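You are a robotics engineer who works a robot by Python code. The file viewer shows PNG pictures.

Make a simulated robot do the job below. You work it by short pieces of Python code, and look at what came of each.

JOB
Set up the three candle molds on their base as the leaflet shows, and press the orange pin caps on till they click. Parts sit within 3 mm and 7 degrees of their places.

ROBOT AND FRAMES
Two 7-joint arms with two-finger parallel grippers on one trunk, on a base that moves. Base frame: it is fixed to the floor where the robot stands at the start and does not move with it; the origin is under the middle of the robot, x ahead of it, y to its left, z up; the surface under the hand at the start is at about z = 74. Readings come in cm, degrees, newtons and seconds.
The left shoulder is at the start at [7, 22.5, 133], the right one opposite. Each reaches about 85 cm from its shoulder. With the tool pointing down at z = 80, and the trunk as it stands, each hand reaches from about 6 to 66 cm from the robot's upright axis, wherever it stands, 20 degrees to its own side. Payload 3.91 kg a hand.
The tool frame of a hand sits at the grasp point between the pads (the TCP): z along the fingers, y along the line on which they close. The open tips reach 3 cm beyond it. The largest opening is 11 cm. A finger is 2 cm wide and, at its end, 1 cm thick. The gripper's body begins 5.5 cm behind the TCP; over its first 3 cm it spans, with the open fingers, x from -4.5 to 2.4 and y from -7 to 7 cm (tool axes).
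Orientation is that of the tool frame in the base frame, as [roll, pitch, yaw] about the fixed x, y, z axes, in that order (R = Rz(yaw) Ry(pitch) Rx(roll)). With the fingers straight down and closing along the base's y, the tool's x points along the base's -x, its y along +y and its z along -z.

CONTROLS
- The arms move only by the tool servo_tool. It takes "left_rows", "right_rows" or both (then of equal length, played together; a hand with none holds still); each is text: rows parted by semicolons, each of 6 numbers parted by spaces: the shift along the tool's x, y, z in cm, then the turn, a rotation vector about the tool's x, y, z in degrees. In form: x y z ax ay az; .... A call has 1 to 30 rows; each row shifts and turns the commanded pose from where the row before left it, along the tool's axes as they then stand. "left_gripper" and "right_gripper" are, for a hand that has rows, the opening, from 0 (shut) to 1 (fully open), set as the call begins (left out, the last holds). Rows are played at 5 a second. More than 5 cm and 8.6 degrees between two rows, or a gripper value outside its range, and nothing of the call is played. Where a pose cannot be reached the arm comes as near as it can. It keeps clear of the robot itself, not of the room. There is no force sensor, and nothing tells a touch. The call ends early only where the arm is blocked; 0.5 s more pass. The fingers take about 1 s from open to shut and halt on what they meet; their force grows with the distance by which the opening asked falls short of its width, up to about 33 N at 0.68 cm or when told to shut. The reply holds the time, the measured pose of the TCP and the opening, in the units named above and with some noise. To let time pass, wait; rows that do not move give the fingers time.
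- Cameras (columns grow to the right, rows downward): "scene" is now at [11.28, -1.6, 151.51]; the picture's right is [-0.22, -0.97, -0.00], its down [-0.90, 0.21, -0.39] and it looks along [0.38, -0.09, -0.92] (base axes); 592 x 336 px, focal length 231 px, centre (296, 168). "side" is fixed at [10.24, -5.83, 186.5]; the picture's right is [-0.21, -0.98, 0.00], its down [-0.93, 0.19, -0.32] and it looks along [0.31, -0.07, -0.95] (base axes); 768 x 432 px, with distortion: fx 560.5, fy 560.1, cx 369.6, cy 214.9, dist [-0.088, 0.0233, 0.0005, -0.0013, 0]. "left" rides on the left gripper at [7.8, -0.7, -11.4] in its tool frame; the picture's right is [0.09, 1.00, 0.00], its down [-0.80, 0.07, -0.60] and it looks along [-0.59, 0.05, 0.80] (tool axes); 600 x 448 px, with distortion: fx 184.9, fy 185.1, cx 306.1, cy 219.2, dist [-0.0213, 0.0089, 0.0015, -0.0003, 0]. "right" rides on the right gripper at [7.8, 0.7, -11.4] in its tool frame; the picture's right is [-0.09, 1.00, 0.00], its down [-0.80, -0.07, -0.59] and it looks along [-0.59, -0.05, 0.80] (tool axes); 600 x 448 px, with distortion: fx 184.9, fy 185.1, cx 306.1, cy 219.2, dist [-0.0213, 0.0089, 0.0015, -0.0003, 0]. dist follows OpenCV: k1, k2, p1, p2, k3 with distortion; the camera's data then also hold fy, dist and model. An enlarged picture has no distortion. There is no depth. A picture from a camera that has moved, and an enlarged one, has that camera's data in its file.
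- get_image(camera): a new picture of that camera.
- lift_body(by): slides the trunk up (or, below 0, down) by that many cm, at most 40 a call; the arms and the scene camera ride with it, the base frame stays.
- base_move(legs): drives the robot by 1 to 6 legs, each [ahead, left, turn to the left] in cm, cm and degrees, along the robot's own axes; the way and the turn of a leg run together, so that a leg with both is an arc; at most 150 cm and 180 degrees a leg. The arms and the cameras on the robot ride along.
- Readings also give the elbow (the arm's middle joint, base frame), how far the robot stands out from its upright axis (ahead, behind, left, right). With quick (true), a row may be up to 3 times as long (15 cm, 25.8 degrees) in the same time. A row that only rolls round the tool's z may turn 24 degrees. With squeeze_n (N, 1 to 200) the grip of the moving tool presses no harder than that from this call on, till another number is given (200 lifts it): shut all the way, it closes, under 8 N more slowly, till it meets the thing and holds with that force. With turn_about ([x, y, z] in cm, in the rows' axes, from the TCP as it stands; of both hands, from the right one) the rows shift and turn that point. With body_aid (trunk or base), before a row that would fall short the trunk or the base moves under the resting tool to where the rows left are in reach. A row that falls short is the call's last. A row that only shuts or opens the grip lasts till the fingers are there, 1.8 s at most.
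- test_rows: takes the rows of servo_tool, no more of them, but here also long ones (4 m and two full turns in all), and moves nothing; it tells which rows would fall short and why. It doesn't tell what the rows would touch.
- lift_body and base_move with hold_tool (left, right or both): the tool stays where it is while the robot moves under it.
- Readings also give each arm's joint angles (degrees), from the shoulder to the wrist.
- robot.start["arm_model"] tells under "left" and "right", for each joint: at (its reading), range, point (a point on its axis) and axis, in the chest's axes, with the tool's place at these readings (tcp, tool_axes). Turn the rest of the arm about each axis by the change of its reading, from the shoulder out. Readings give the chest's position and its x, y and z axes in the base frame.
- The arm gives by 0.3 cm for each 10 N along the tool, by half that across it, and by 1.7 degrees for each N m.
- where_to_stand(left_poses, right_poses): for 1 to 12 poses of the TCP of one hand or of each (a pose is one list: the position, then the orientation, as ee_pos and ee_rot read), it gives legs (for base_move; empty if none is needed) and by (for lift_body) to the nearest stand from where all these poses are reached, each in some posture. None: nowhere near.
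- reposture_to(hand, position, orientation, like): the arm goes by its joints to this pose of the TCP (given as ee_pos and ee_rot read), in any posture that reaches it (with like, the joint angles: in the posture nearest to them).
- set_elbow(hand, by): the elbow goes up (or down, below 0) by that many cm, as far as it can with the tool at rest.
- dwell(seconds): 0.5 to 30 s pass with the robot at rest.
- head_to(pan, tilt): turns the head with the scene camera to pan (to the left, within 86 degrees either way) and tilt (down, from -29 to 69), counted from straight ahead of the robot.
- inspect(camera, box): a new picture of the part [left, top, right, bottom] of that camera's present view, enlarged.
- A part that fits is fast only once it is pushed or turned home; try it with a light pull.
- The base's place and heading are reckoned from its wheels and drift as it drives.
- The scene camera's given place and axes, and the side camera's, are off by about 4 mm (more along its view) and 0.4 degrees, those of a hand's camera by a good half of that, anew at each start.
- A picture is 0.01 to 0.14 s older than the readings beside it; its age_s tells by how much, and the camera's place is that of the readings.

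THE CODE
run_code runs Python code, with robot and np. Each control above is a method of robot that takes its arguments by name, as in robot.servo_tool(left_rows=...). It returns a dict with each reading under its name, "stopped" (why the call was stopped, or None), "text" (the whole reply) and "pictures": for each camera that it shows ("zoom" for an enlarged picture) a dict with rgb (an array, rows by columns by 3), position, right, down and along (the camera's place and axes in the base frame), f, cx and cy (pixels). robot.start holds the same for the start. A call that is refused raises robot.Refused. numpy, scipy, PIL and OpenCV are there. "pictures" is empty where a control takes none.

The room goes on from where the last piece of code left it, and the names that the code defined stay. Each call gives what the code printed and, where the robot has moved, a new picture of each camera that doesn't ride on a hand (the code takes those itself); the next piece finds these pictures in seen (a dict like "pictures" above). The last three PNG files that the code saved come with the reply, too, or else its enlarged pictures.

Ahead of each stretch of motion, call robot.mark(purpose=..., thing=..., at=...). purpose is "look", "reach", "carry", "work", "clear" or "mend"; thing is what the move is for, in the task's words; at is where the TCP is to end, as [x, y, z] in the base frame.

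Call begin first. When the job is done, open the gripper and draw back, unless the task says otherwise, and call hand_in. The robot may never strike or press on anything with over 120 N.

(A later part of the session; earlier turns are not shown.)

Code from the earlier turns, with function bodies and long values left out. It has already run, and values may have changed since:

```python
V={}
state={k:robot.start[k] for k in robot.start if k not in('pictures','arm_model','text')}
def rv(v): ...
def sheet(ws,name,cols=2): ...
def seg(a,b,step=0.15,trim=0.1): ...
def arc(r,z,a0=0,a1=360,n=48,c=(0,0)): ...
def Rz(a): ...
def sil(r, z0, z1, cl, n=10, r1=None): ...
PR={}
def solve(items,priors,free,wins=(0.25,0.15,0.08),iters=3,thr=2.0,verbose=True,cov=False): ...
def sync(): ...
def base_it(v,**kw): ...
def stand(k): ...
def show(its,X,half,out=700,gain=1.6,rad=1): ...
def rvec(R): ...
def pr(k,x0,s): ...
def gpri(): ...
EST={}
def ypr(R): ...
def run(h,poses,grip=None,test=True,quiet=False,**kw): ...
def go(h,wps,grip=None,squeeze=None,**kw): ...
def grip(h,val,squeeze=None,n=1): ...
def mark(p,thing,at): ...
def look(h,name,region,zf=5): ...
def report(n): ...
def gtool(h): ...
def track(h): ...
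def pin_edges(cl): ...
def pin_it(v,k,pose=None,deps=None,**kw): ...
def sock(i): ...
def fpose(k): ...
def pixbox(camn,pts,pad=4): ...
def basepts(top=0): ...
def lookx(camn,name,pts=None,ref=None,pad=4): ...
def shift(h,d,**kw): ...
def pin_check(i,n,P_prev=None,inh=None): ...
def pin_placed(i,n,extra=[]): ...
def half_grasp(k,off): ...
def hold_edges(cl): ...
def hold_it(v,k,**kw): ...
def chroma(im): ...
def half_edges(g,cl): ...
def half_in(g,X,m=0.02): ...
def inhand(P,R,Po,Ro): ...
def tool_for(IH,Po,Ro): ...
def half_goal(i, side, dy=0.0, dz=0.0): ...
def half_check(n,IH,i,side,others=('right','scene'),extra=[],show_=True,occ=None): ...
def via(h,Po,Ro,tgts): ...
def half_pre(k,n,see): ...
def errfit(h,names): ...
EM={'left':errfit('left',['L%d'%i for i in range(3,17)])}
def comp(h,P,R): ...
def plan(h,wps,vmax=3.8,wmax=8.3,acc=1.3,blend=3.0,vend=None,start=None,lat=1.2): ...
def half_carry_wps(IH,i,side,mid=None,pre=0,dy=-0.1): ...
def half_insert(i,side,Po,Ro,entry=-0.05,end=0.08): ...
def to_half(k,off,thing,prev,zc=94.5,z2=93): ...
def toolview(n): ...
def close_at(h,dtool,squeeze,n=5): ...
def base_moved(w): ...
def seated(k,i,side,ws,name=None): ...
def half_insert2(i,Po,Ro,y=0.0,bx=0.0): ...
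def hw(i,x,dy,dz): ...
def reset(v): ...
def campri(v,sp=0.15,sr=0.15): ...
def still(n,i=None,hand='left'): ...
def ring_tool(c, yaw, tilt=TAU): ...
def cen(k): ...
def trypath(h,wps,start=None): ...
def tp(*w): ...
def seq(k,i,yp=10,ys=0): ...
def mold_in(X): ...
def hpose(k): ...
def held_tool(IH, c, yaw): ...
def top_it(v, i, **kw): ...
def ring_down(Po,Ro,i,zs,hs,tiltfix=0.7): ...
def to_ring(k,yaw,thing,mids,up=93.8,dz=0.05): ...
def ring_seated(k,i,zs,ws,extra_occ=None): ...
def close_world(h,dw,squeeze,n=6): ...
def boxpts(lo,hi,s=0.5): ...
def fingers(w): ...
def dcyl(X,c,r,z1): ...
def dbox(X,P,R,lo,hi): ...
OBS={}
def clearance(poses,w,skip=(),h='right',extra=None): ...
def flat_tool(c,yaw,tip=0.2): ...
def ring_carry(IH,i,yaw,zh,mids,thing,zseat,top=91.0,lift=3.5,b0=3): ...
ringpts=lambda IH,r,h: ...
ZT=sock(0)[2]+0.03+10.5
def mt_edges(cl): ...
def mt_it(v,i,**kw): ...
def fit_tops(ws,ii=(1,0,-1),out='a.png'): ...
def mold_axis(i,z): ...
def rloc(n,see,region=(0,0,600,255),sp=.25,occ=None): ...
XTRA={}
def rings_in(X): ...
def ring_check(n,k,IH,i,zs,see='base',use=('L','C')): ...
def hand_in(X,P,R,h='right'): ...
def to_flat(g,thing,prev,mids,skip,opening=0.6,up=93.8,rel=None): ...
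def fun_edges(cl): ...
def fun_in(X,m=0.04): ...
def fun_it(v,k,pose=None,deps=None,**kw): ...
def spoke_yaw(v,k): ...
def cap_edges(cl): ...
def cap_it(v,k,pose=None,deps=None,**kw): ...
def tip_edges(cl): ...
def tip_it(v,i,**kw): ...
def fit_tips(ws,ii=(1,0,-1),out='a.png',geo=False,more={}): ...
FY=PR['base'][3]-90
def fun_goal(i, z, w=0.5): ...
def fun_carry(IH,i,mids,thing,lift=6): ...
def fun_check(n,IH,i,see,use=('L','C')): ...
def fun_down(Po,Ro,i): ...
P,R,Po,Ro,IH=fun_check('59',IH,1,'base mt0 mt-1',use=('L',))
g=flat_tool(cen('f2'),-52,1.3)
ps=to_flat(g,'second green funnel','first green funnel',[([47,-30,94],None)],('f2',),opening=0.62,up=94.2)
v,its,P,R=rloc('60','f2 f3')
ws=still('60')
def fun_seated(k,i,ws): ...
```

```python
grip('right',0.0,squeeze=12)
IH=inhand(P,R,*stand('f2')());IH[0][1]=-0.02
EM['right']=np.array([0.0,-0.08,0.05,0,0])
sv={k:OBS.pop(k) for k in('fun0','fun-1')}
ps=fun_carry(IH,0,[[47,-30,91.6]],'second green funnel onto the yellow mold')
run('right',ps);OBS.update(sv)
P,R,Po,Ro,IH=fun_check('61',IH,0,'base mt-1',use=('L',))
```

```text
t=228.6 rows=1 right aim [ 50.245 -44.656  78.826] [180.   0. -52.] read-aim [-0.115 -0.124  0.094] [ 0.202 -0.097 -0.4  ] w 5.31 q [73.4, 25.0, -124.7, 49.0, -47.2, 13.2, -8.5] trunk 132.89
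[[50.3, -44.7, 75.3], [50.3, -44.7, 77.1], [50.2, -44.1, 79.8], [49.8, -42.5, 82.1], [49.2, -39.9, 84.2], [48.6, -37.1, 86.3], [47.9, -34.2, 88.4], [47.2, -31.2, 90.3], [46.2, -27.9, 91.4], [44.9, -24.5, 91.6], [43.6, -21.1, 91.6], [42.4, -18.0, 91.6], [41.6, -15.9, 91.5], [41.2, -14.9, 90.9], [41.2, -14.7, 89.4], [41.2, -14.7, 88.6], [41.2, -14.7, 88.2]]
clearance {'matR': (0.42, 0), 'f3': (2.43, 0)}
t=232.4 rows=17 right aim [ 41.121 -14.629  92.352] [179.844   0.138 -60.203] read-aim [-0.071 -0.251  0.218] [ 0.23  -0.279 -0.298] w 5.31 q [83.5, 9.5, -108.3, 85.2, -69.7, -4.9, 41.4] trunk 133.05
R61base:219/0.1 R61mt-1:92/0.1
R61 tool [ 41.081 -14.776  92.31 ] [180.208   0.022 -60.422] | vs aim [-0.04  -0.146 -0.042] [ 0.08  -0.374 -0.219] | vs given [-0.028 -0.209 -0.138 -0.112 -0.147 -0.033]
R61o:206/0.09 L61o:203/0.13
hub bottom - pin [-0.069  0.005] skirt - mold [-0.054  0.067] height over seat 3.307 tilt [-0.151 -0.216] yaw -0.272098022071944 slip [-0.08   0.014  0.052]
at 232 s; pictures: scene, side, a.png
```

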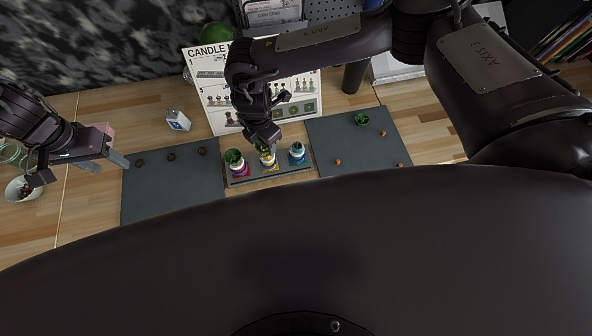

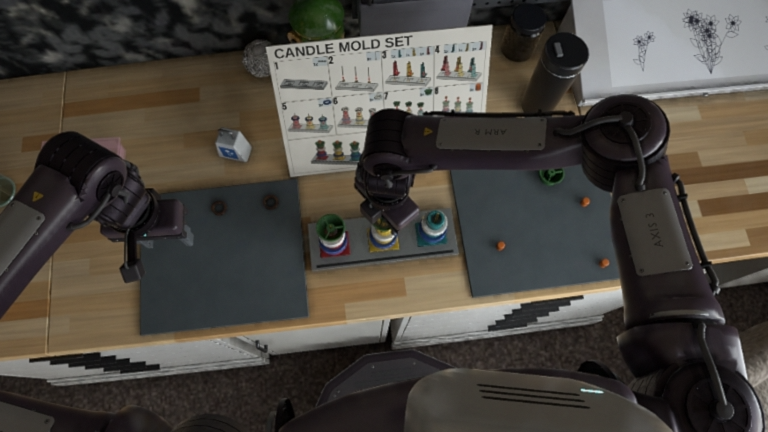

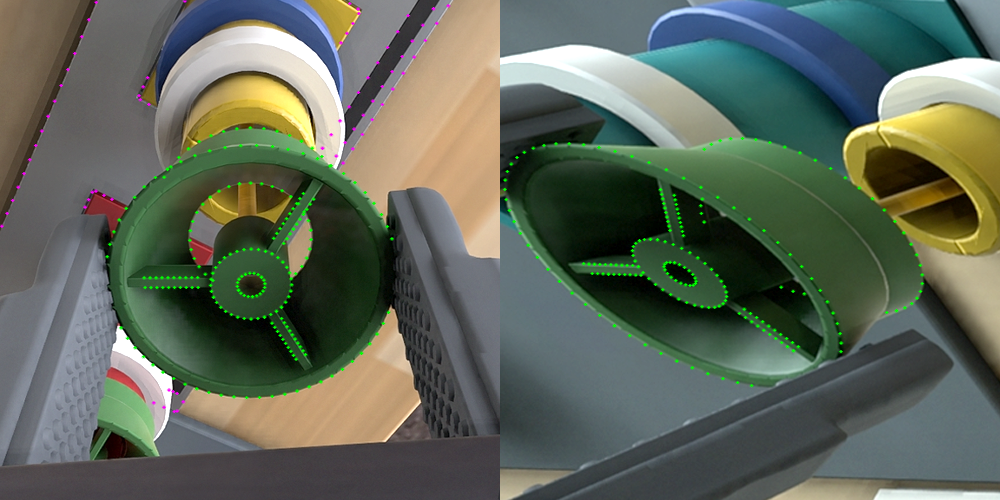

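```python
def fun_down(Po,Ro,i):
    Rt=rv(-0.5*np.r_[PR['o'][3:5],0])@Rz(FY-PR['o'][5])@Ro
    tg=[]
    for z,w in((3.05,1),(2.7,1),(2.4,1),(2.0,1),(1.4,.6),(0.95,.3),(0.6,.3),(0.25,.3),(-0.08,.3)):
        c=fun_goal(i,z,w)[0];tg.append((c-(Rt@[0,0,1.1]-[0,0,1.1])*w,Rt))
    run('right',via('right',Po,Ro,tg))
fun_down(Po,Ro,0)
P,R,Po,Ro,IH=fun_check('62',IH,0,'base mt-1',use=('L',))
```

```text
t=234.5 rows=9 right aim [ 41.186 -14.682  88.966] [179.788   0.258 -59.931] read-aim [-0.126 -0.018  0.304] [ 0.006 -0.126  0.031] w 5.31 q [80.1, 8.0, -110.5, 80.8, -66.6, -6.3, 38.4] trunk 133.05
R62base:189/0.12 R62mt-1:90/0.11
R62 tool [ 41.147 -14.776  88.967] [180.134   0.039 -59.946] | vs aim [-0.039 -0.094  0.001] [-0.016 -0.409 -0.016] | vs given [ 0.032 -0.198 -0.312 -0.105 -0.156 -0.021]
R62o:201/0.05 L62o:201/0.18
hub bottom - pin [-0.011  0.01 ] skirt - mold [0.003 0.071] height over seat -0.051 tilt [-0.192 -0.148] yaw 0.2042601578216221 slip [-0.007  0.     0.014]
at 235 s; pictures: scene, side, a.png
```

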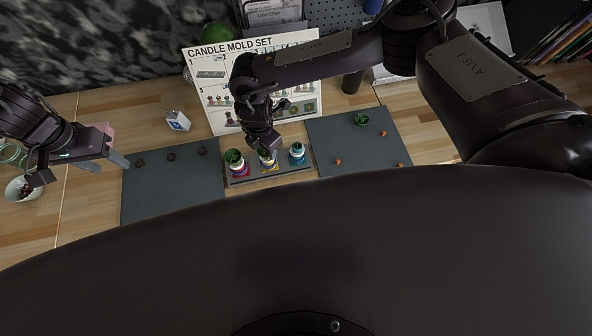

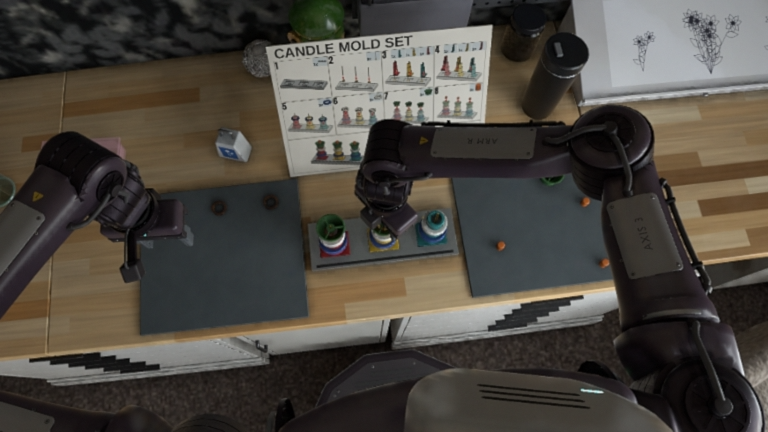

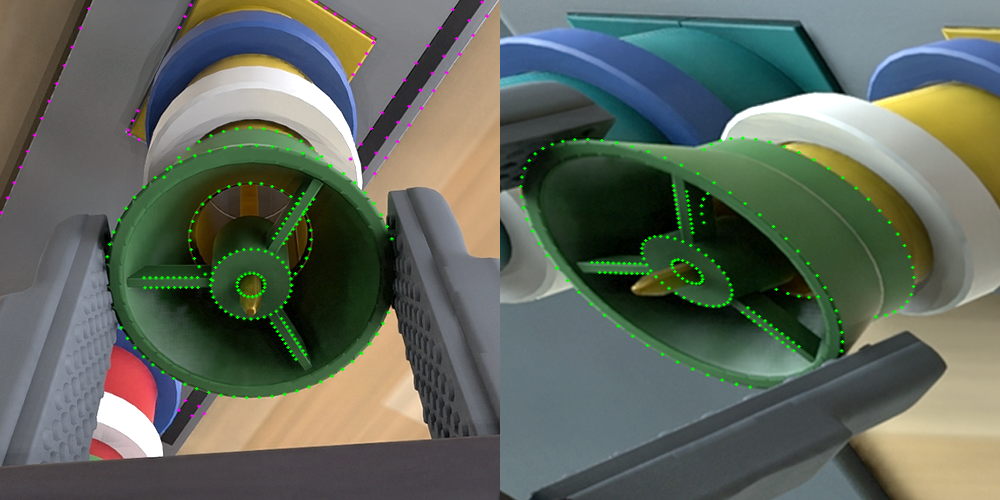

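```python
del OBS['f2']
EM['right']=np.array([-0.08,-0.06,-0.1,0,0])
g=flat_tool(cen('f3'),-57,1.3)
ps=to_flat(g,'third green funnel','second green funnel',[([45,-37,94],None)],('f3',),opening=0.62,up=94.2)
run('right',ps,grip=0.62)
v,its,P,R=rloc('63','f3 c3')
print('funnel in tool',R.T@(cen('f3')-P))
ws=still('63');fun_seated('f2',0,ws)
fit_tops(ws,ii=(-1,),out=None);fit_tips(ws[:2],ii=(-1,),more={-1:[V['R62'],V['R61']]})
```

```text
t=235.3 rows=1 right aim [ 41.186 -14.682  88.966] [179.788   0.258 -59.931] read-aim [-0.136  0.012  0.064] [ 0.006 -0.126  0.031] w 6.78 q [80.0, 7.8, -110.6, 80.6, -66.5, -6.3, 38.4] trunk 133.05
clearance {'fun0': (1.17, 0), 'matR': (1.4, 15), 'pin-1': (2.8, 2), 'pin0': (2.93, 0)}
t=240.3 rows=19 right aim [ 48.079 -52.994  78.926] [180.   0. -57.] read-aim [-0.229 -0.056  0.004] [ 0.192 -0.114 -0.3  ] w 6.78 q [71.1, 33.6, -121.6, 47.1, -46.8, 14.1, -13.7] trunk 133.22
R63f3:222/0.05 R63c3:60/0.09
R63 tool [ 47.846 -53.025  78.743] [180.073  -0.018 -57.358] | vs aim [-0.233 -0.031 -0.183] [ 0.025 -0.071 -0.358] | vs given [-0.053 -0.09  -0.181  0.024  0.026 -0.014]
funnel in tool [ 0.106 -0.108  4.217]
C63f2:226/0.19 S63f2:224/0.16 L63f2:213/0.13
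f2 off seat [ 0.021  0.135 -0.043  0.735 -0.042  0.472]
mt-1 [-0.012 -0.     0.008]
tp-1 [ 0.013 -0.08   0.119] vs mold top [ 0.025 -0.079] [0.306 0.075]
at 240 s; pictures: scene, side, b.png, a.png
```

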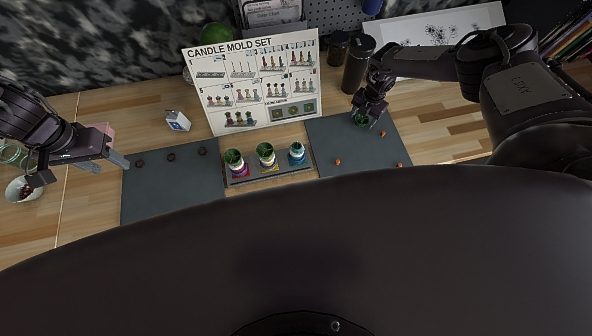

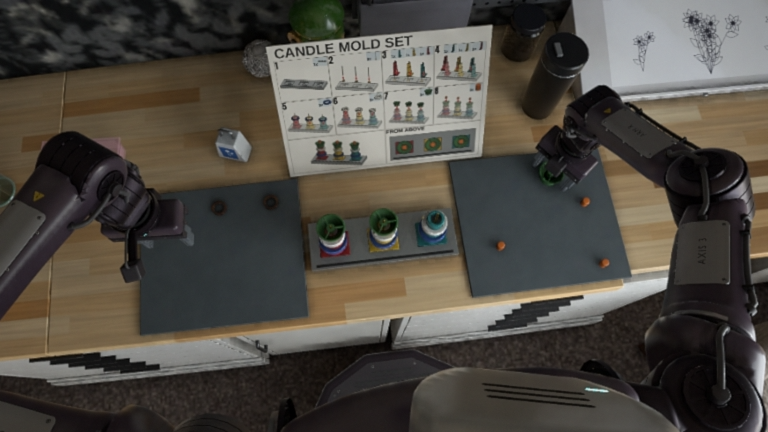

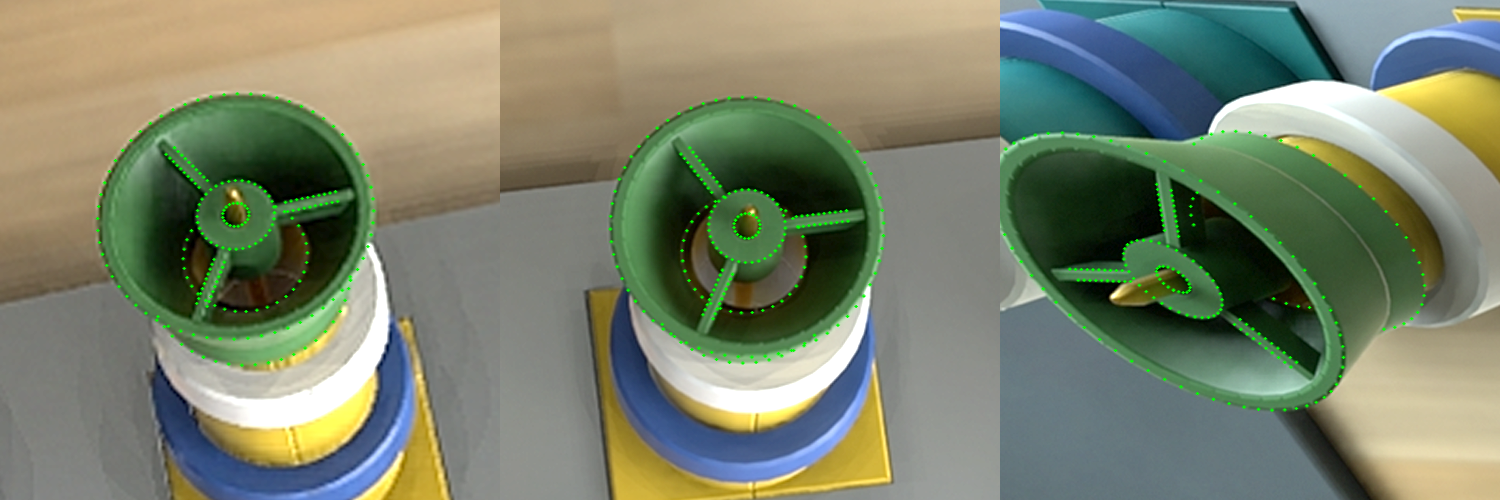

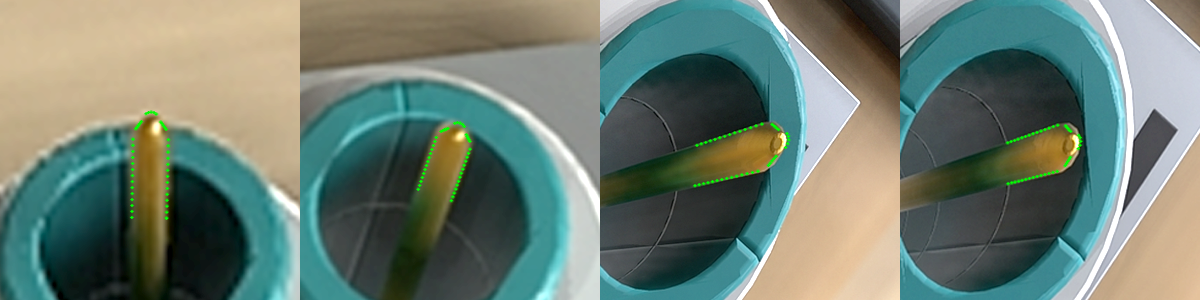

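```python
t=R.T@(cen('f3')-P)
close_at('right',[t[0],t[1],0],12,7)
IH=inhand(P+R@[t[0],t[1],0],R,*stand('f3')());IH[0][1]=-0.02
EM['right']=np.array([-0.03,-0.1,0.0,0,0])
sv={k:OBS.pop(k) for k in('fun-1',)}
ps=fun_carry(IH,-1,[[44,-37,91.6]],'third green funnel onto the teal mold',lift=4.5)
run('right',ps);OBS.update(sv)
P,R,Po,Ro,IH=fun_check('64',IH,-1,'base c1 c3',use=('C','S'))
```

```text
t=242.3 rows=7 right aim [ 48.228 -53.024  78.926] [180.   0. -57.] read-aim [-0.198 -0.116  0.154] [ 0.138 -0.03  -0.3  ] w 5.25 q [71.0, 33.0, -121.7, 46.1, -47.0, 14.6, -13.9] trunk 133.21
[[48.2, -53.0, 75.4], [48.2, -52.8, 77.2], [47.9, -51.7, 79.7], [47.3, -49.6, 81.8], [46.6, -46.8, 84.0], [45.9, -44.0, 86.2], [45.1, -41.2, 88.4], [44.3, -38.2, 90.3], [43.4, -34.9, 91.4], [42.4, -31.4, 91.6], [41.4, -28.2, 91.6], [40.8, -26.0, 91.6], [40.5, -25.0, 90.9], [40.4, -24.7, 89.5], [40.4, -24.7, 88.6], [40.4, -24.7, 88.2]]
clearance {'matR': (0.51, 0)}
t=246.3 rows=16 right aim [ 40.385 -24.714  92.424] [180.073  -0.018 -57.365] read-aim [-0.105 -0.116  0.246] [ 0.306 -0.074 -0.036] w 5.25 q [85.7, 26.9, -110.9, 96.7, -67.2, -6.5, 31.7] trunk 132.95
R64base:146/0.14 R64c1:60/0.09 R64c3:0/0
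R64 tool [ 40.307 -24.853  92.255] [180.176   0.146 -57.506] | vs aim [-0.078 -0.14  -0.17 ] [ 0.193  0.001 -0.141] | vs given [ 0.165 -0.109 -0.35  -0.029  0.018 -0.13 ]
R64o:206/0.05 C64o:60/0.25 S64o:23/0.12
hub bottom - pin [-0.072 -0.006] skirt - mold [-0.045 -0.083] height over seat 3.255 tilt [ 0.11  -0.114] yaw -0.444559423046897 slip [-0.03   0.007  0.025]
at 246 s; pictures: scene, side, a.png
```

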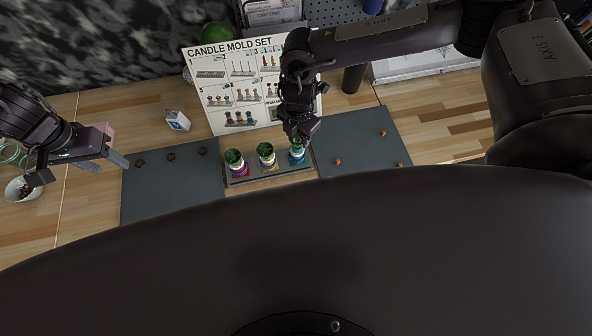

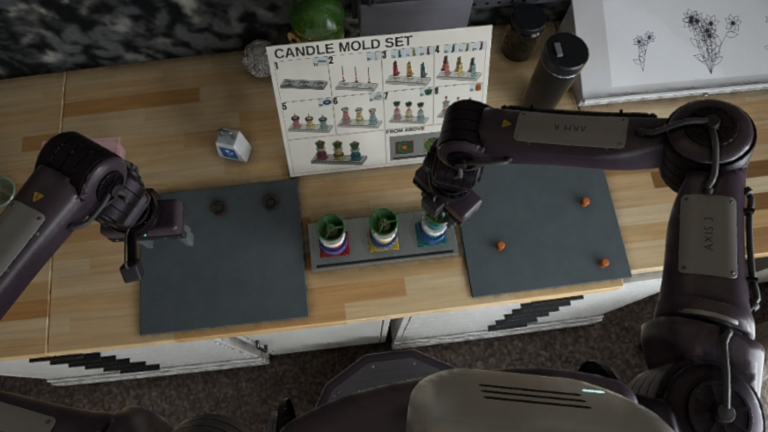

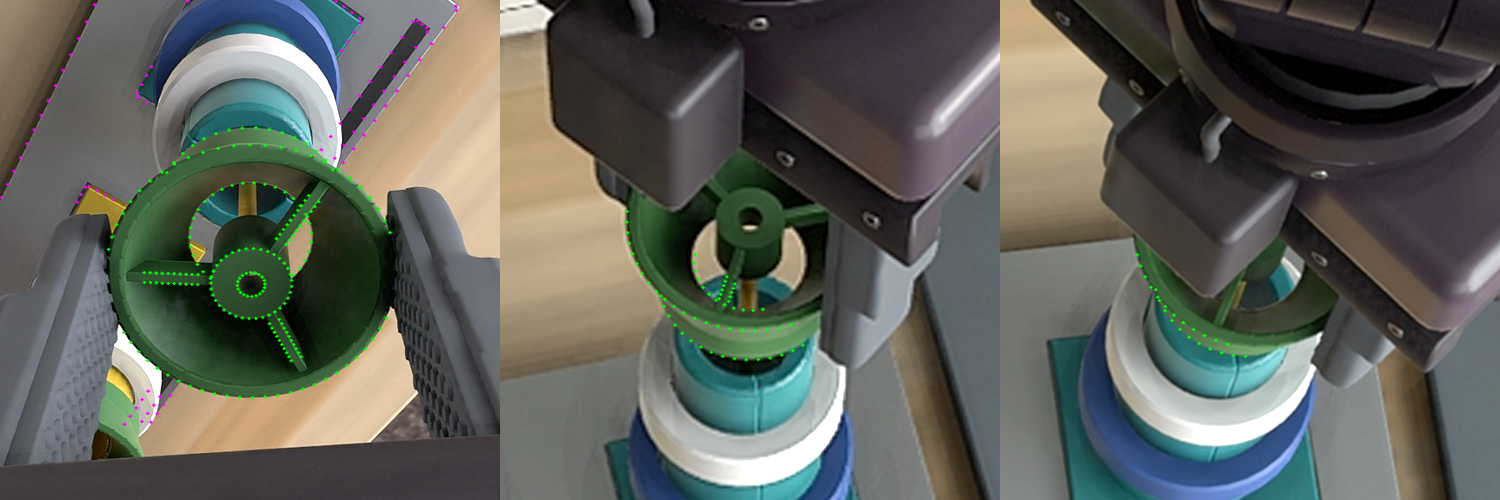

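```python
fun_down(Po,Ro,-1)
P,R,Po,Ro,IH=fun_check('65',IH,-1,'base c1',use=('C',))
```

```text
t=248.6 rows=9 right aim [ 40.441 -24.649  89.089] [179.995  -0.033 -56.92 ] read-aim [ 0.039 -0.141  0.061] [ 0.306 -0.046 -0.38 ] w 5.25 q [82.1, 25.1, -112.6, 92.3, -64.0, -8.2, 29.0] trunk 132.95
R65base:129/0.12 R65c1:60/0.09
R65 tool [ 40.413 -24.822  88.982] [180.136   0.083 -57.231] | vs aim [-0.028 -0.173 -0.107] [ 0.174 -0.055 -0.311] | vs given [-0.077 -0.163 -0.197 -0.054  0.006 -0.092]
R65o:205/0.04 C65o:51/0.32
hub bottom - pin [0.034 0.023] skirt - mold [ 0.062 -0.054] height over seat -0.022 tilt [ 0.124 -0.142] yaw -0.1998966785835421 slip [-0.003 -0.002  0.004]
at 249 s; pictures: scene, side, a.png
```

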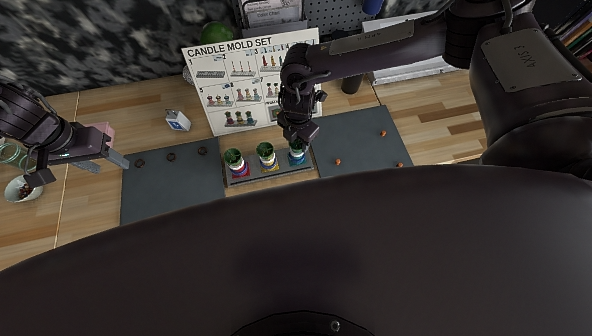

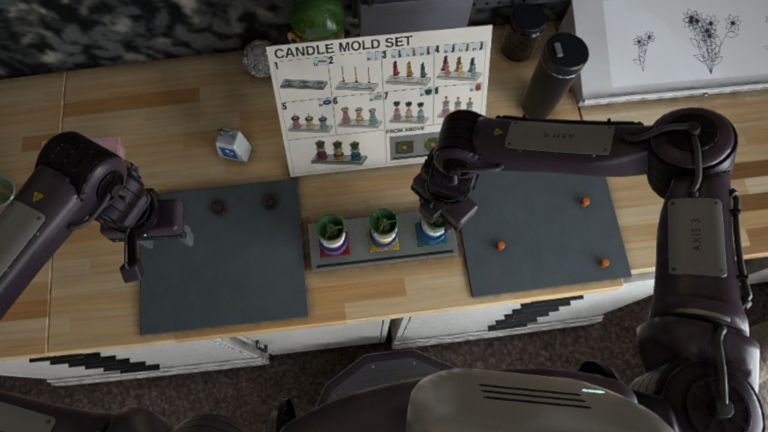

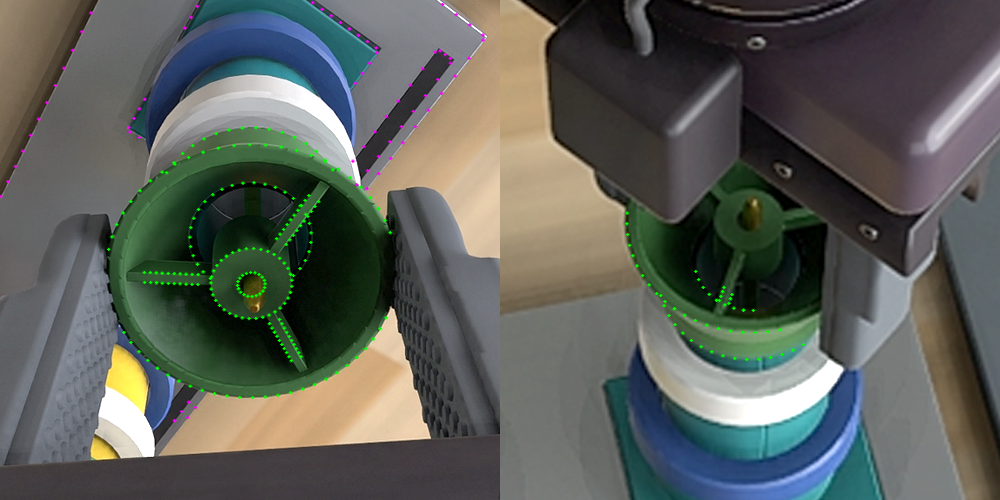

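```python
del OBS['f3']
EM['right']=np.array([-0.12,-0.08,-0.14,0,0])
g=flat_tool(cen('c1'),-57,0.45)
ps=to_flat(g,'first orange pin cap','third green funnel',[],('c1',),opening=0.58,up=94.2)
P0,R0_=EST['right'];gc=comp('right',*g)
ps=plan('right',[(np.r_[P0[:2],94],R0_),(np.r_[gc[0][:2],91.5],gc[1]),gc],blend=[2,4.5],vend=(0.5,0.4));clearance(ps[2:],6.4,('c1',))
run('right',ps)
v,its,P,R=rloc('66','c1 c2 c3 base')
print('cap in tool',R.T@(cen('c1')-P))
sheet([show(its,cen('c1'),6,500)],'a.png',1)
ws=still('66');fun_seated('f3',-1,ws)
```

```text
t=249.1 rows=1 right aim [ 40.441 -24.649  89.089] [179.995  -0.033 -56.92 ] read-aim [ 0.029 -0.121  0.091] [ 0.252  0.038 -0.38 ] w 6.34 q [82.1, 25.1, -112.5, 92.3, -64.1, -8.2, 29.0] trunk 132.95
clearance {'fun-1': (0.2, 2), 'matR': (0.59, 9), 'pin-1': (0.96, 2), 'mold-1': (1.64, 3)}
clearance {'matR': (0.59, 11), 'fun-1': (0.84, 0), 'pin-1': (2.21, 2), 'mold-1': (2.97, 0)}
t=252.3 rows=14 right aim [ 35.019 -38.127  78.116] [180.   0. -57.] read-aim [-0.019 -0.193  0.074] [ 0.222  0.024 -0.3  ] w 6.34 q [72.1, 41.7, -122.5, 90.0, -45.2, -13.2, 9.1] trunk 132.9
R66c1:60/0.09 R66c2:0/0 R66c3:0/0 R66base:13/0.4
R66 tool [ 34.93  -38.184  78.07 ] [179.985   0.116 -57.184] | vs aim [-0.089 -0.057 -0.046] [ 0.089  0.076 -0.183] | vs given [ 0.004 -0.089 -0.217 -0.033  0.032 -0.052]
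cap in tool [0.01  0.038 3.544]
C66f3:222/0.16 S66f3:225/0.12 L66f3:95/0.12
f3 off seat [ 0.006  0.036 -0.031  0.747  0.326 -0.469]
at 252 s; pictures: scene, side, a.png, b.png
```

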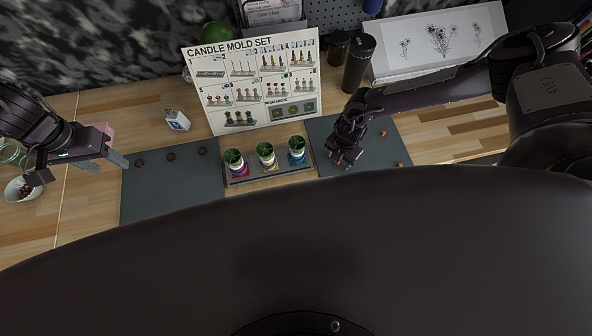

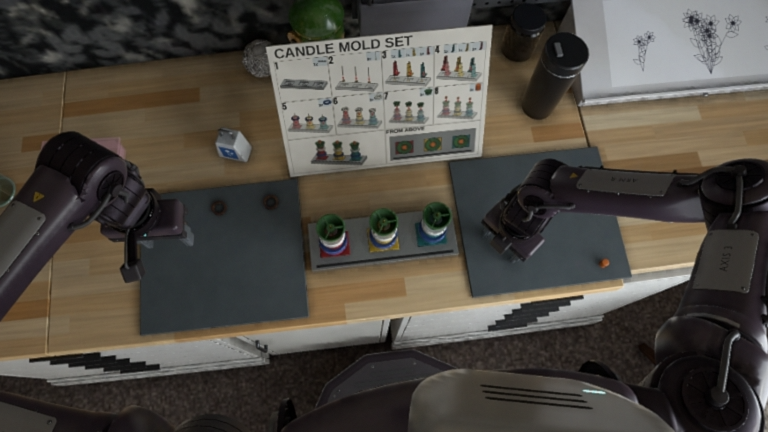

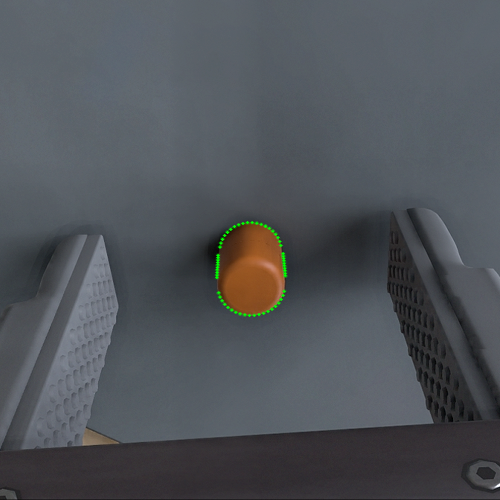

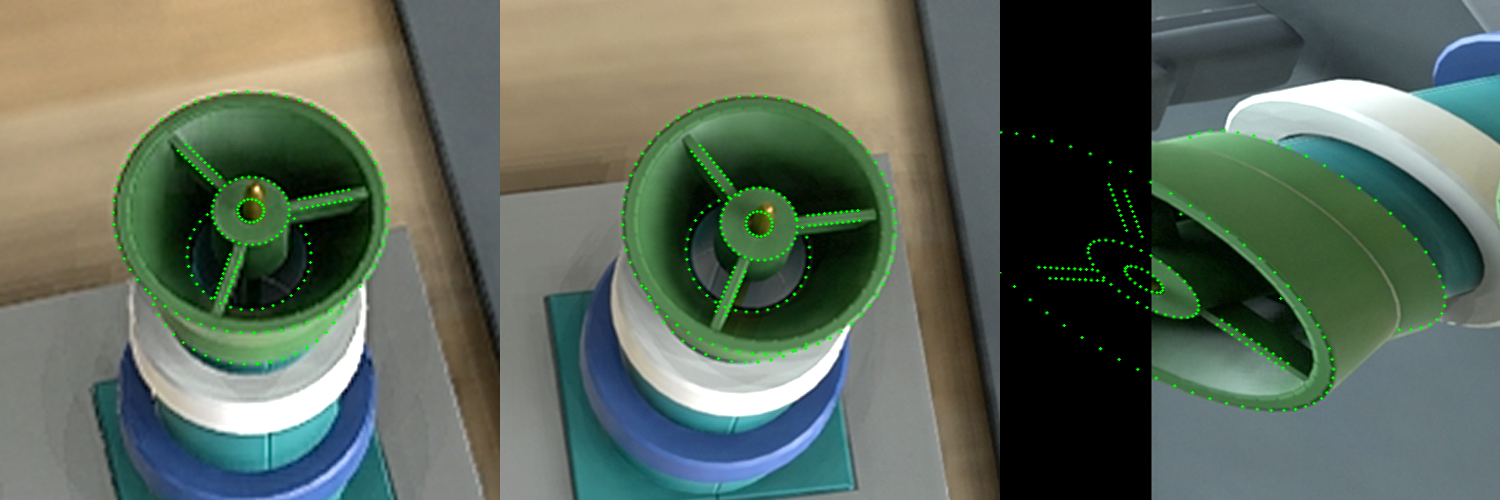

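```python
def tip_edges(cl):
    r=PR['gp'][0];L,rt=PR['gt'];b=np.arctan2(cl[1],cl[0]);E=[sil(r,-0.95,-L,cl,8)]
    for s in(1,-1):
        n=np.array([np.cos(b+s*np.pi/2),np.sin(b+s*np.pi/2),0]);E.append(seg(n*r-[0,0,L],n*rt,5,0.06))
    E.append(arc(rt,0,np.degrees(b)+120,np.degrees(b)+240,6));return np.vstack(E)
PR['gt']=np.array([0.36,0.08])
fit_tips(ws,out='b.png')
FK={1:'f1',0:'f2',-1:'f3'}
for i,k in FK.items(): XTRA['F%d'%i]=lambda v,k=k:fun_it(v,k,fpose('s'+k),['s'+k])
hub=lambda i:fpose('s'+FK[i])()[0]+fpose('s'+FK[i])()[1]@[0,0,PR['gf'][3]]
print([(hub(i),PR['tp%d'%i]-hub(i)) for i in FK])
grip('right',0.0,squeeze=200)
IH=inhand(P,R,cen('c1'),np.eye(3));IH[0][1]=-0.02
def cap_carry(IH,i,mids,thing,lift=6,yaw=-57):
    P0,R0_=EST['right'];t=PR['tp%d'%i];mark('carry',thing,held_tool(IH,hub(i),yaw)[0]);c=np.r_[t[:2],88.35+0.55]
    wps=[(P0+[0,0,lift],R0_)]+[held_tool(IH,np.array(m,float),yaw) for m in mids]+[comp('right',*held_tool(IH,np.r_[c[:2],92],yaw)),comp('right',*held_tool(IH,c,yaw))]
    ps=plan('right',wps,blend=[4]+[5]*len(mids)+[1.8],vend=(0.5,0.5))
    print(np.array([p+r_@IH[0] for p,r_ in ps]).round(1).tolist())
    clearance(ps[:-3],1.5,('c1','c3','c2')[:[1,0,-1].index(i)+1],extra=arc(.77,0,n=12)[:,:3]@IH[1].T+IH[0]);return ps
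EM['right']=np.array([0.0,-0.1,0.03,0,0])
ps=cap_carry(IH,1,[[35.5,-28,92]],'first orange pin cap onto the red mold\'s pin',lift=7)
```

```text
tp1 [-0.033 -0.025  0.119] vs mold top [0.02  0.023] [0.36 0.08]
tp0 [-0.052  0.041  0.112] vs mold top [0.02  0.091] [0.36 0.08]
tp-1 [ 0.031 -0.07   0.051] vs mold top [ 0.043 -0.07 ] [0.36 0.08]
[(array([42.027, -4.856, 87.335]), array([-0.002,  0.037,  1.064])), (array([ 41.158, -14.706,  87.349]), array([ 0.001, -0.01 ,  1.042])), (array([ 40.372, -24.721,  87.361]), array([ 0.022, -0.071,  0.97 ]))]
t=253.5 rows=1 right aim [ 35.019 -38.127  78.116] [180.   0. -57.] read-aim [-0.149 -0.013  0.194] [ 0.113  0.193 -0.1  ] w 1.34 q [72.1, 41.6, -122.4, 90.1, -45.4, -13.3, 9.3] trunk 132.9
[[35.0, -38.1, 75.2], [35.0, -38.1, 77.1], [35.1, -37.8, 80.0], [35.1, -36.6, 82.9], [35.2, -34.3, 85.5], [35.3, -31.7, 88.1], [35.6, -29.0, 90.4], [36.2, -25.9, 91.7], [37.0, -22.5, 92.0], [38.0, -19.0, 92.0], [39.0, -15.5, 92.0], [40.0, -12.0, 92.0], [40.9, -8.7, 92.0], [41.6, -6.3, 92.0], [41.9, -5.1, 91.5], [42.0, -4.7, 90.1], [42.0, -4.7, 89.3], [42.0, -4.7, 88.9]]
clearance {'matR': (0.37, 0)}
at 254 s; pictures: scene, side, b.png
```

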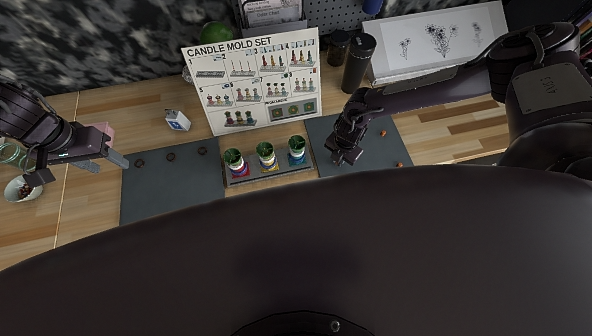

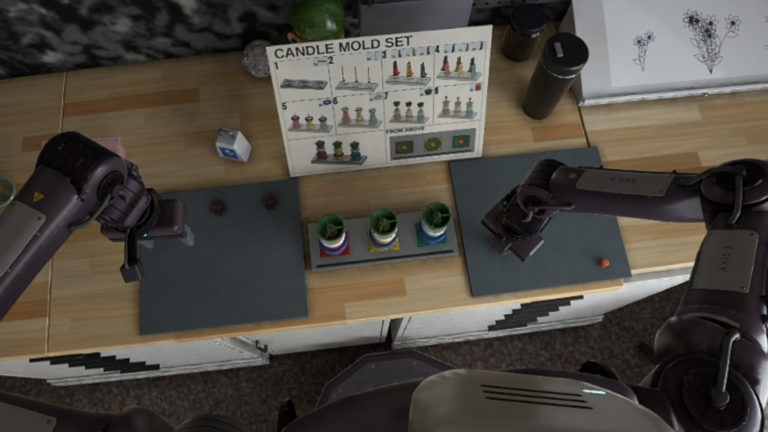

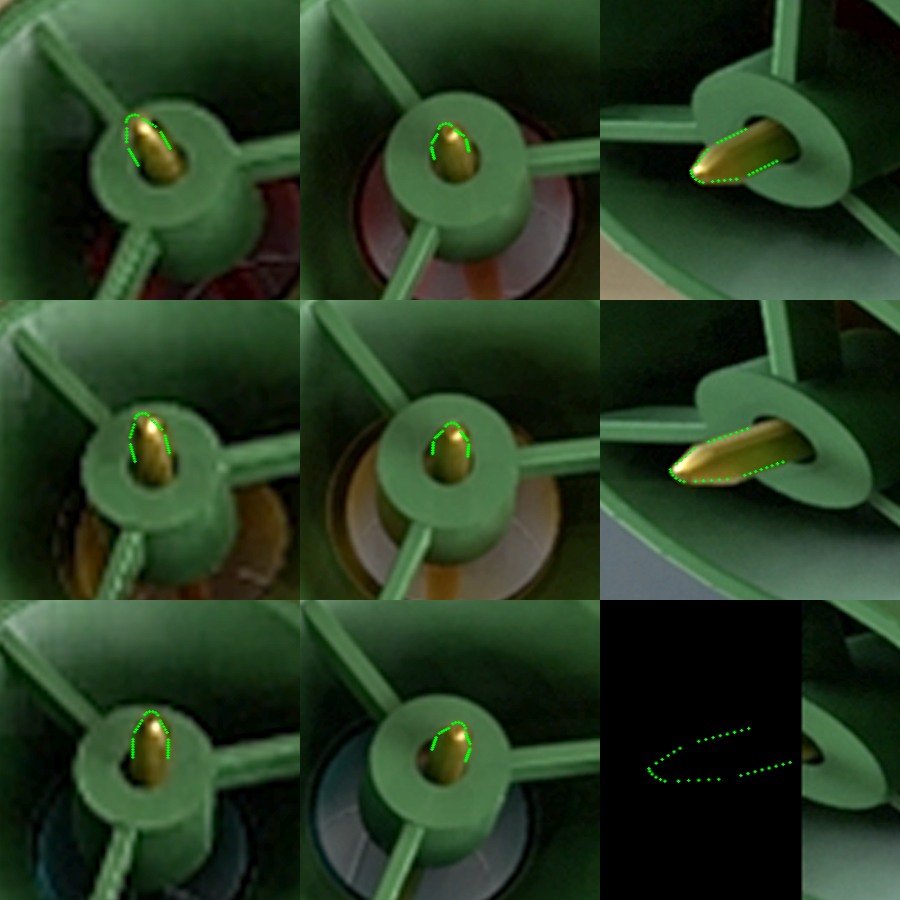

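```python
run('right',ps)
for i in(1,0): PR['tp%d'%i]+=[0,-0.035,-0.06]
def cap_check(n,IH,i,see='base',use=('L','C'),tip=True,out='a.png'):
    P0,R0_=EST['right'];c0=P0+R0_@IH[0];k=FK[i];f0=fpose('s'+k)()[0]
    capin=lambda X,c:(np.hypot(X[...,0]-c[0],X[...,1]-c[1])<0.85)&(X[...,2]>c[2]-.05)&(X[...,2]<c[2]+1.85)
    fins=lambda X:sum(fun_in(X-fpose('s'+kk)()[0],-0.05) for kk in FK.values())>0
    v,its,P,R=rloc(n,see,occ=lambda X:fins(X)|capin(X,c0))
    pts=np.r_[basepts(),basepts()+[0,0,16]];ws=[]
    for u in use:
        w=lookx({'L':'left','C':'scene','S':'side'}[u],u+n,pts);ws.append(w)
        if u!='S': solve([base_it(w,occ=lambda X:mold_in(X)|rings_in(X)|fins(X))],[campri(w,.25)],['cam_'+w['name']],wins=(0.5,0.4,0.25,0.15,0.08),verbose=False)
    sync()
    Po=P+R@IH[0];Ro=R@IH[1];x0=np.r_[Po,rvec(Ro@Rz(-ypr(Ro)[2]))[:2],0];PR['o']=x0.copy()
    oc=lambda w:(lambda X:hand_in(X,P,R)|capin(X,Po)) if w is not v else (lambda X:capin(X,Po))
    fi=[fun_it(w,k,fpose('s'+k),['s'+k],occ=oc(w),wt=1 if w is v else .25) for w in [v]+ws];s0=PR['s'+k].copy()
    solve(fi,[pr('s'+k,s0,[.1,.1,.05,.5,.5,2])],['s'+k],wins=(0.15,0.1,0.06,0.04),verbose=False);print('funnel moved',PR['s'+k]-s0,'hub',hub(i))
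    ci=[cap_it(v,'o',fpose('o'),['o'],wt=1)]+[cap_it(w,'o',fpose('o'),['o'],occ=lambda X:hand_in(X,P,R)) for w in ws]
    solve(ci,[pr('o',x0,[.15,.15,.15,1.5,1.5,.01])],['o'],wins=(0.25,0.15,0.1,0.06,0.04))
    Po,Ro=fpose('o')();IH2=(inhand(P,R,Po,Ro)[0],IH[1]);ti=[]
    if tip:
        kk='tp%d'%i;t0=np.r_[hub(i)[:2],88.33];PR[kk]=t0.copy();ti=[tip_it(w,i,occ=oc(w),wt=1 if w is v else .25) for w in [v]+ws]
        solve(ti,[pr(kk,t0,[.05,.05,.03])],[kk],wins=(0.12,0.08,0.05));print('pin - hub',PR[kk]-hub(i),'cap - pin',Po-PR[kk])
    print('cap - hub',Po-hub(i),'tilt',PR['o'][3:5],'slip',IH2[0]-IH[0],'w',state['right_grip_width'])
    sheet([show([ci[j],fi[j]]+ti[j:j+1],hub(i)+[0,0,1],3,500,gain=2,rad=.8) for j in range(len(ci))],out,len(ci))
    return P,R,Po,Ro,IH2
P,R,Po,Ro,IH=cap_check('67',IH,1,'base F0')
```

```text
t=257.5 rows=18 right aim [42.008 -4.727 92.414] [179.985   0.116 -57.   ] read-aim [ 0.032 -0.143  0.286] [ 0.301  0.057 -0.201] w 1.34 q [83.9, -10.1, -111.0, 66.8, -68.9, 2.2, 40.7] trunk 133.09
R67base:177/0.15 R67f2:208/0.08
R67 tool [42.067 -4.865 92.41 ] [180.039   0.254 -57.122] | vs aim [ 0.058 -0.138 -0.004] [ 0.145  0.029 -0.122] | vs given [ 0.069 -0.151 -0.185 -0.05  -0.061  0.139]
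funnel moved [-0.006 -0.022  0.007 -0.498 -0.13  -0.222] hub [42.016 -4.854 87.342]
R67o:29/0.05 L67o:29/0.11 C67o:0/0
R67tp1:0/0 L67tp1:20/0.1 C67tp1:0/0
pin - hub [ 0.011 -0.012  0.995] cap - pin [ 0.098 -0.061  0.537]
cap - hub [ 0.109 -0.074  1.532] tilt [-0.69   0.014] slip [ 0.09   0.008 -0.008] w 1.34
at 258 s; pictures: scene, side, a.png
```

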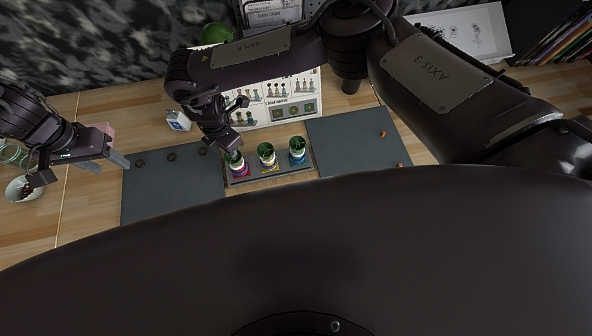

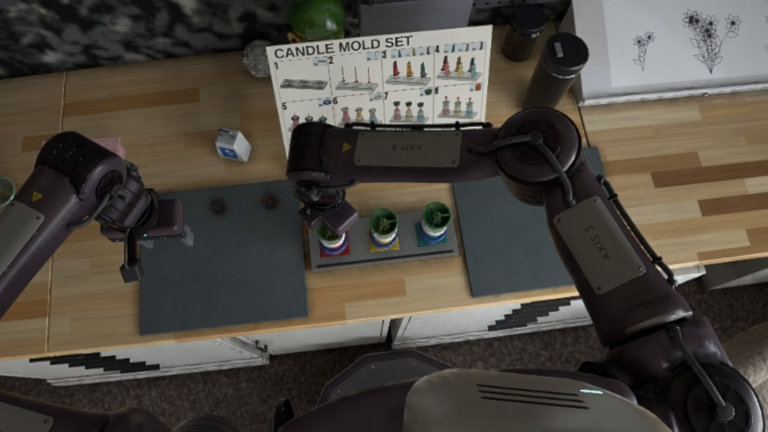

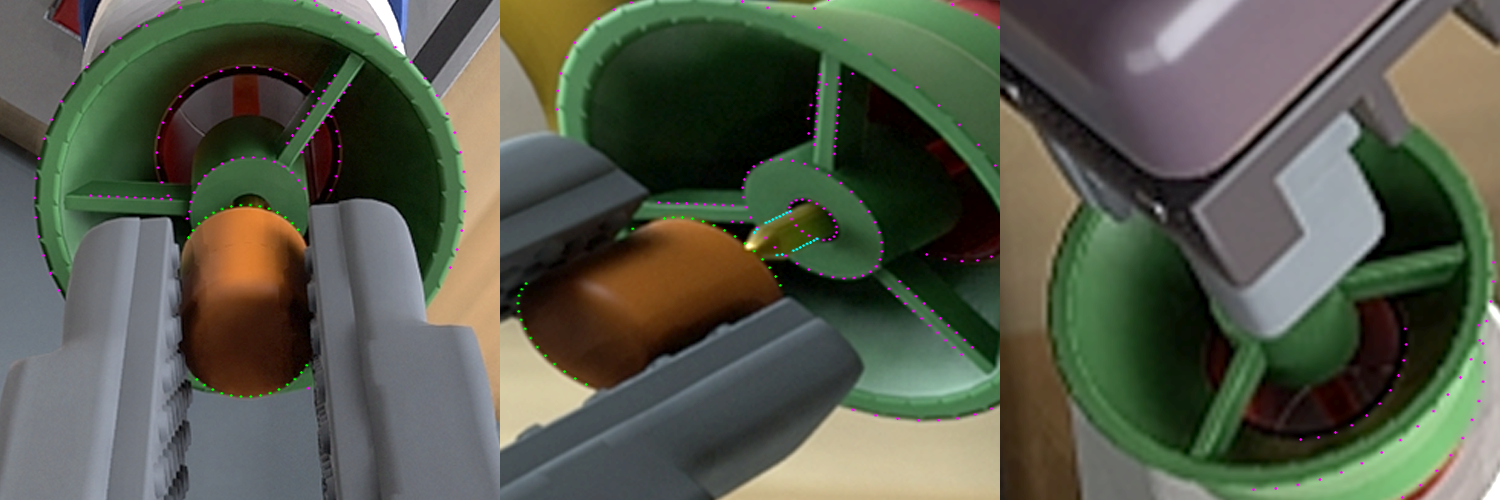

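```python
import inspect as _i
print(EST['right'], P, Po, IH, PR['tp1'], hub(1))
```

```text
(array([42.008, -4.727, 92.414]), array([[ 0.545, -0.839, -0.001],
       [-0.839, -0.545,  0.002],
       [-0.002,  0.   , -1.   ]])) [42.067 -4.865 92.41 ] [42.125 -4.928 88.874] (array([ 0.1  , -0.012,  3.536]), array([[ 0.542, -0.84 , -0.002],
       [-0.84 , -0.542,  0.   ],
       [-0.001,  0.002, -1.   ]])) [42.027 -4.867 88.337] [42.016 -4.854 87.342]
at 258 s; pictures: none, as the robot has not moved
```

```python
t=(PR['tp1'][:2]+hub(1)[:2])/2
mark('work','orange pin cap (red mold)',[t[0],t[1],87.34+3.54])
Rt=Rz(ypr(Ro)[2])@np.eye(3)
print(ypr(Ro))
run('right',via('right',Po,Ro,[(np.r_[t,88.68],Ro),(np.r_[t,88.48],Ro)]))
P,R,Po,Ro,IH=cap_check('68',IH,1,see='base F0',use=('L','C'),tip=False)
print(Po-PR['tp1'])
```

```text
[359.31    0.014  -0.   ]
t=258.4 rows=2 right aim [41.905 -4.66  92.021] [179.985   0.116 -57.   ] read-aim [ 0.035 -0.05   0.289] [ 0.301  0.057 -0.201] w 1.34 q [83.4, -10.4, -111.2, 66.3, -68.6, 2.1, 40.6] trunk 133.09
R68base:170/0.15 R68f2:206/0.08
R68 tool [42.    -4.747 92.065] [180.063   0.26  -57.129] | vs aim [ 0.095 -0.088  0.044] [ 0.164  0.013 -0.13 ] | vs given [ 0.112 -0.11  -0.101 -0.037 -0.081  0.058]
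funnel moved [-0.003 -0.001 -0.002 -0.078  0.055 -0.002] hub [42.015 -4.852 87.34 ]
R68o:29/0.05 L68o:27/0.1 C68o:0/0
cap - hub [0.046 0.038 1.198] tilt [-0.632 -0.176] slip [ 0.005 -0.    -0.009] w 1.34
[0.035 0.053 0.201]
at 258 s; pictures: scene, side, a.png
```

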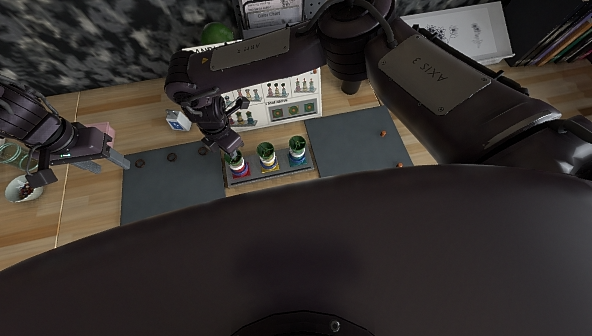

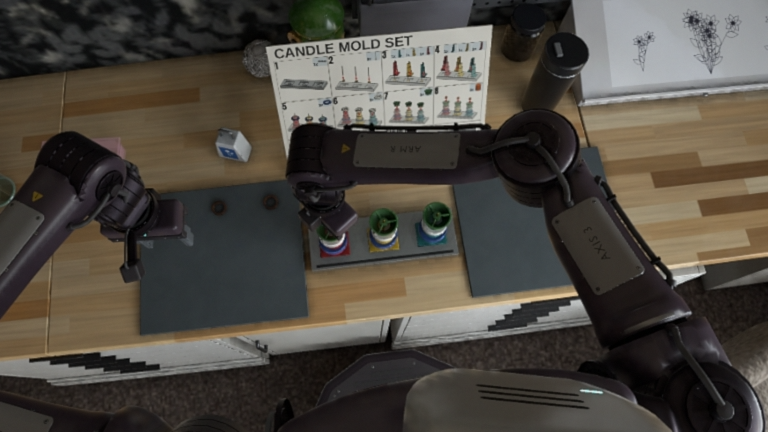

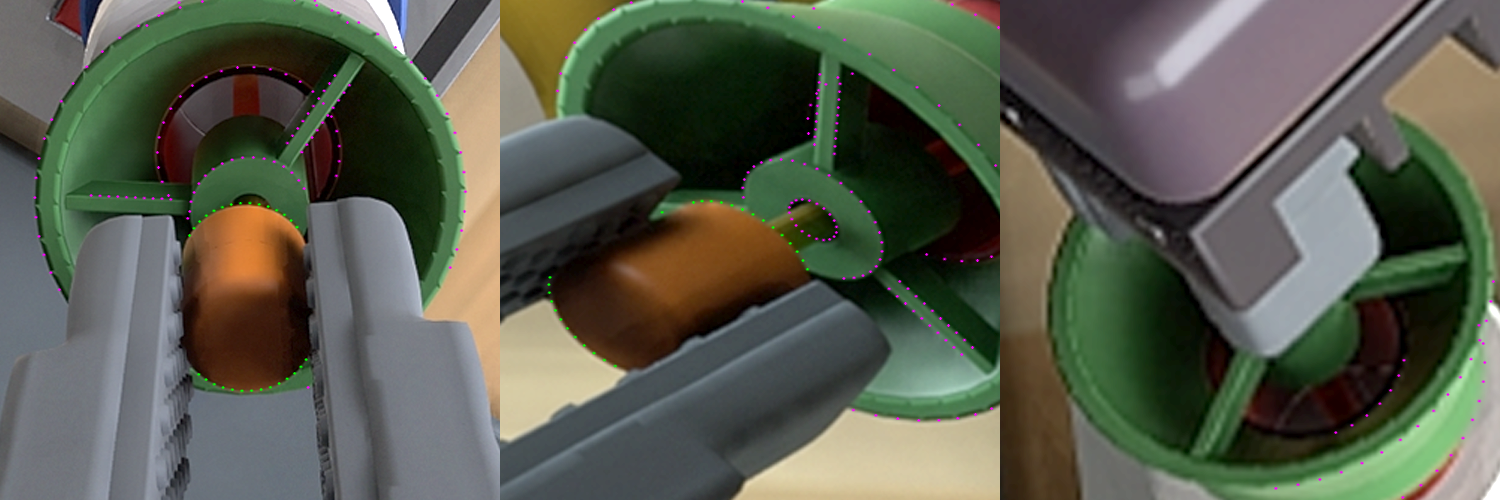

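```python
t=(PR['tp1'][:2]+hub(1)[:2])/2+[0.01,0.01]
run('right',via('right',Po,Ro,[(np.r_[t,z],Ro) for z in (88.4,88.2,88.0,87.8)]))
P,R,Po,Ro,IH=cap_check('69',IH,1,see='base F0',use=('L','C'),tip=False)
print(Po-PR['tp1'])
```

```text
t=259.6 rows=4 right aim [41.875 -4.696 91.284] [179.985   0.116 -57.   ] read-aim [ 0.075 -0.134  0.486] [ 0.301  0.057 -0.201] w 1.34 q [82.6, -10.6, -111.8, 65.8, -68.0, 1.6, 40.3] trunk 133.09
R69base:160/0.14 R69f2:206/0.08
R69 tool [41.898 -4.771 91.318] [180.089   0.255 -57.137] | vs aim [ 0.023 -0.076  0.034] [ 0.173 -0.013 -0.137] | vs given [ 0.015 -0.137 -0.19   0.002 -0.025  0.036]
funnel moved [ 0.002 -0.001 -0.003 -0.023 -0.079  0.011] hub [42.013 -4.851 87.337]
R69o:29/0.04 L69o:26/0.06 C69o:0/0
cap - hub [-0.061  0.023  0.453] tilt [-0.442  0.123] slip [-0.011  0.003 -0.   ] w 1.34
[-0.074  0.038 -0.546]
at 260 s; pictures: scene, side, a.png
```

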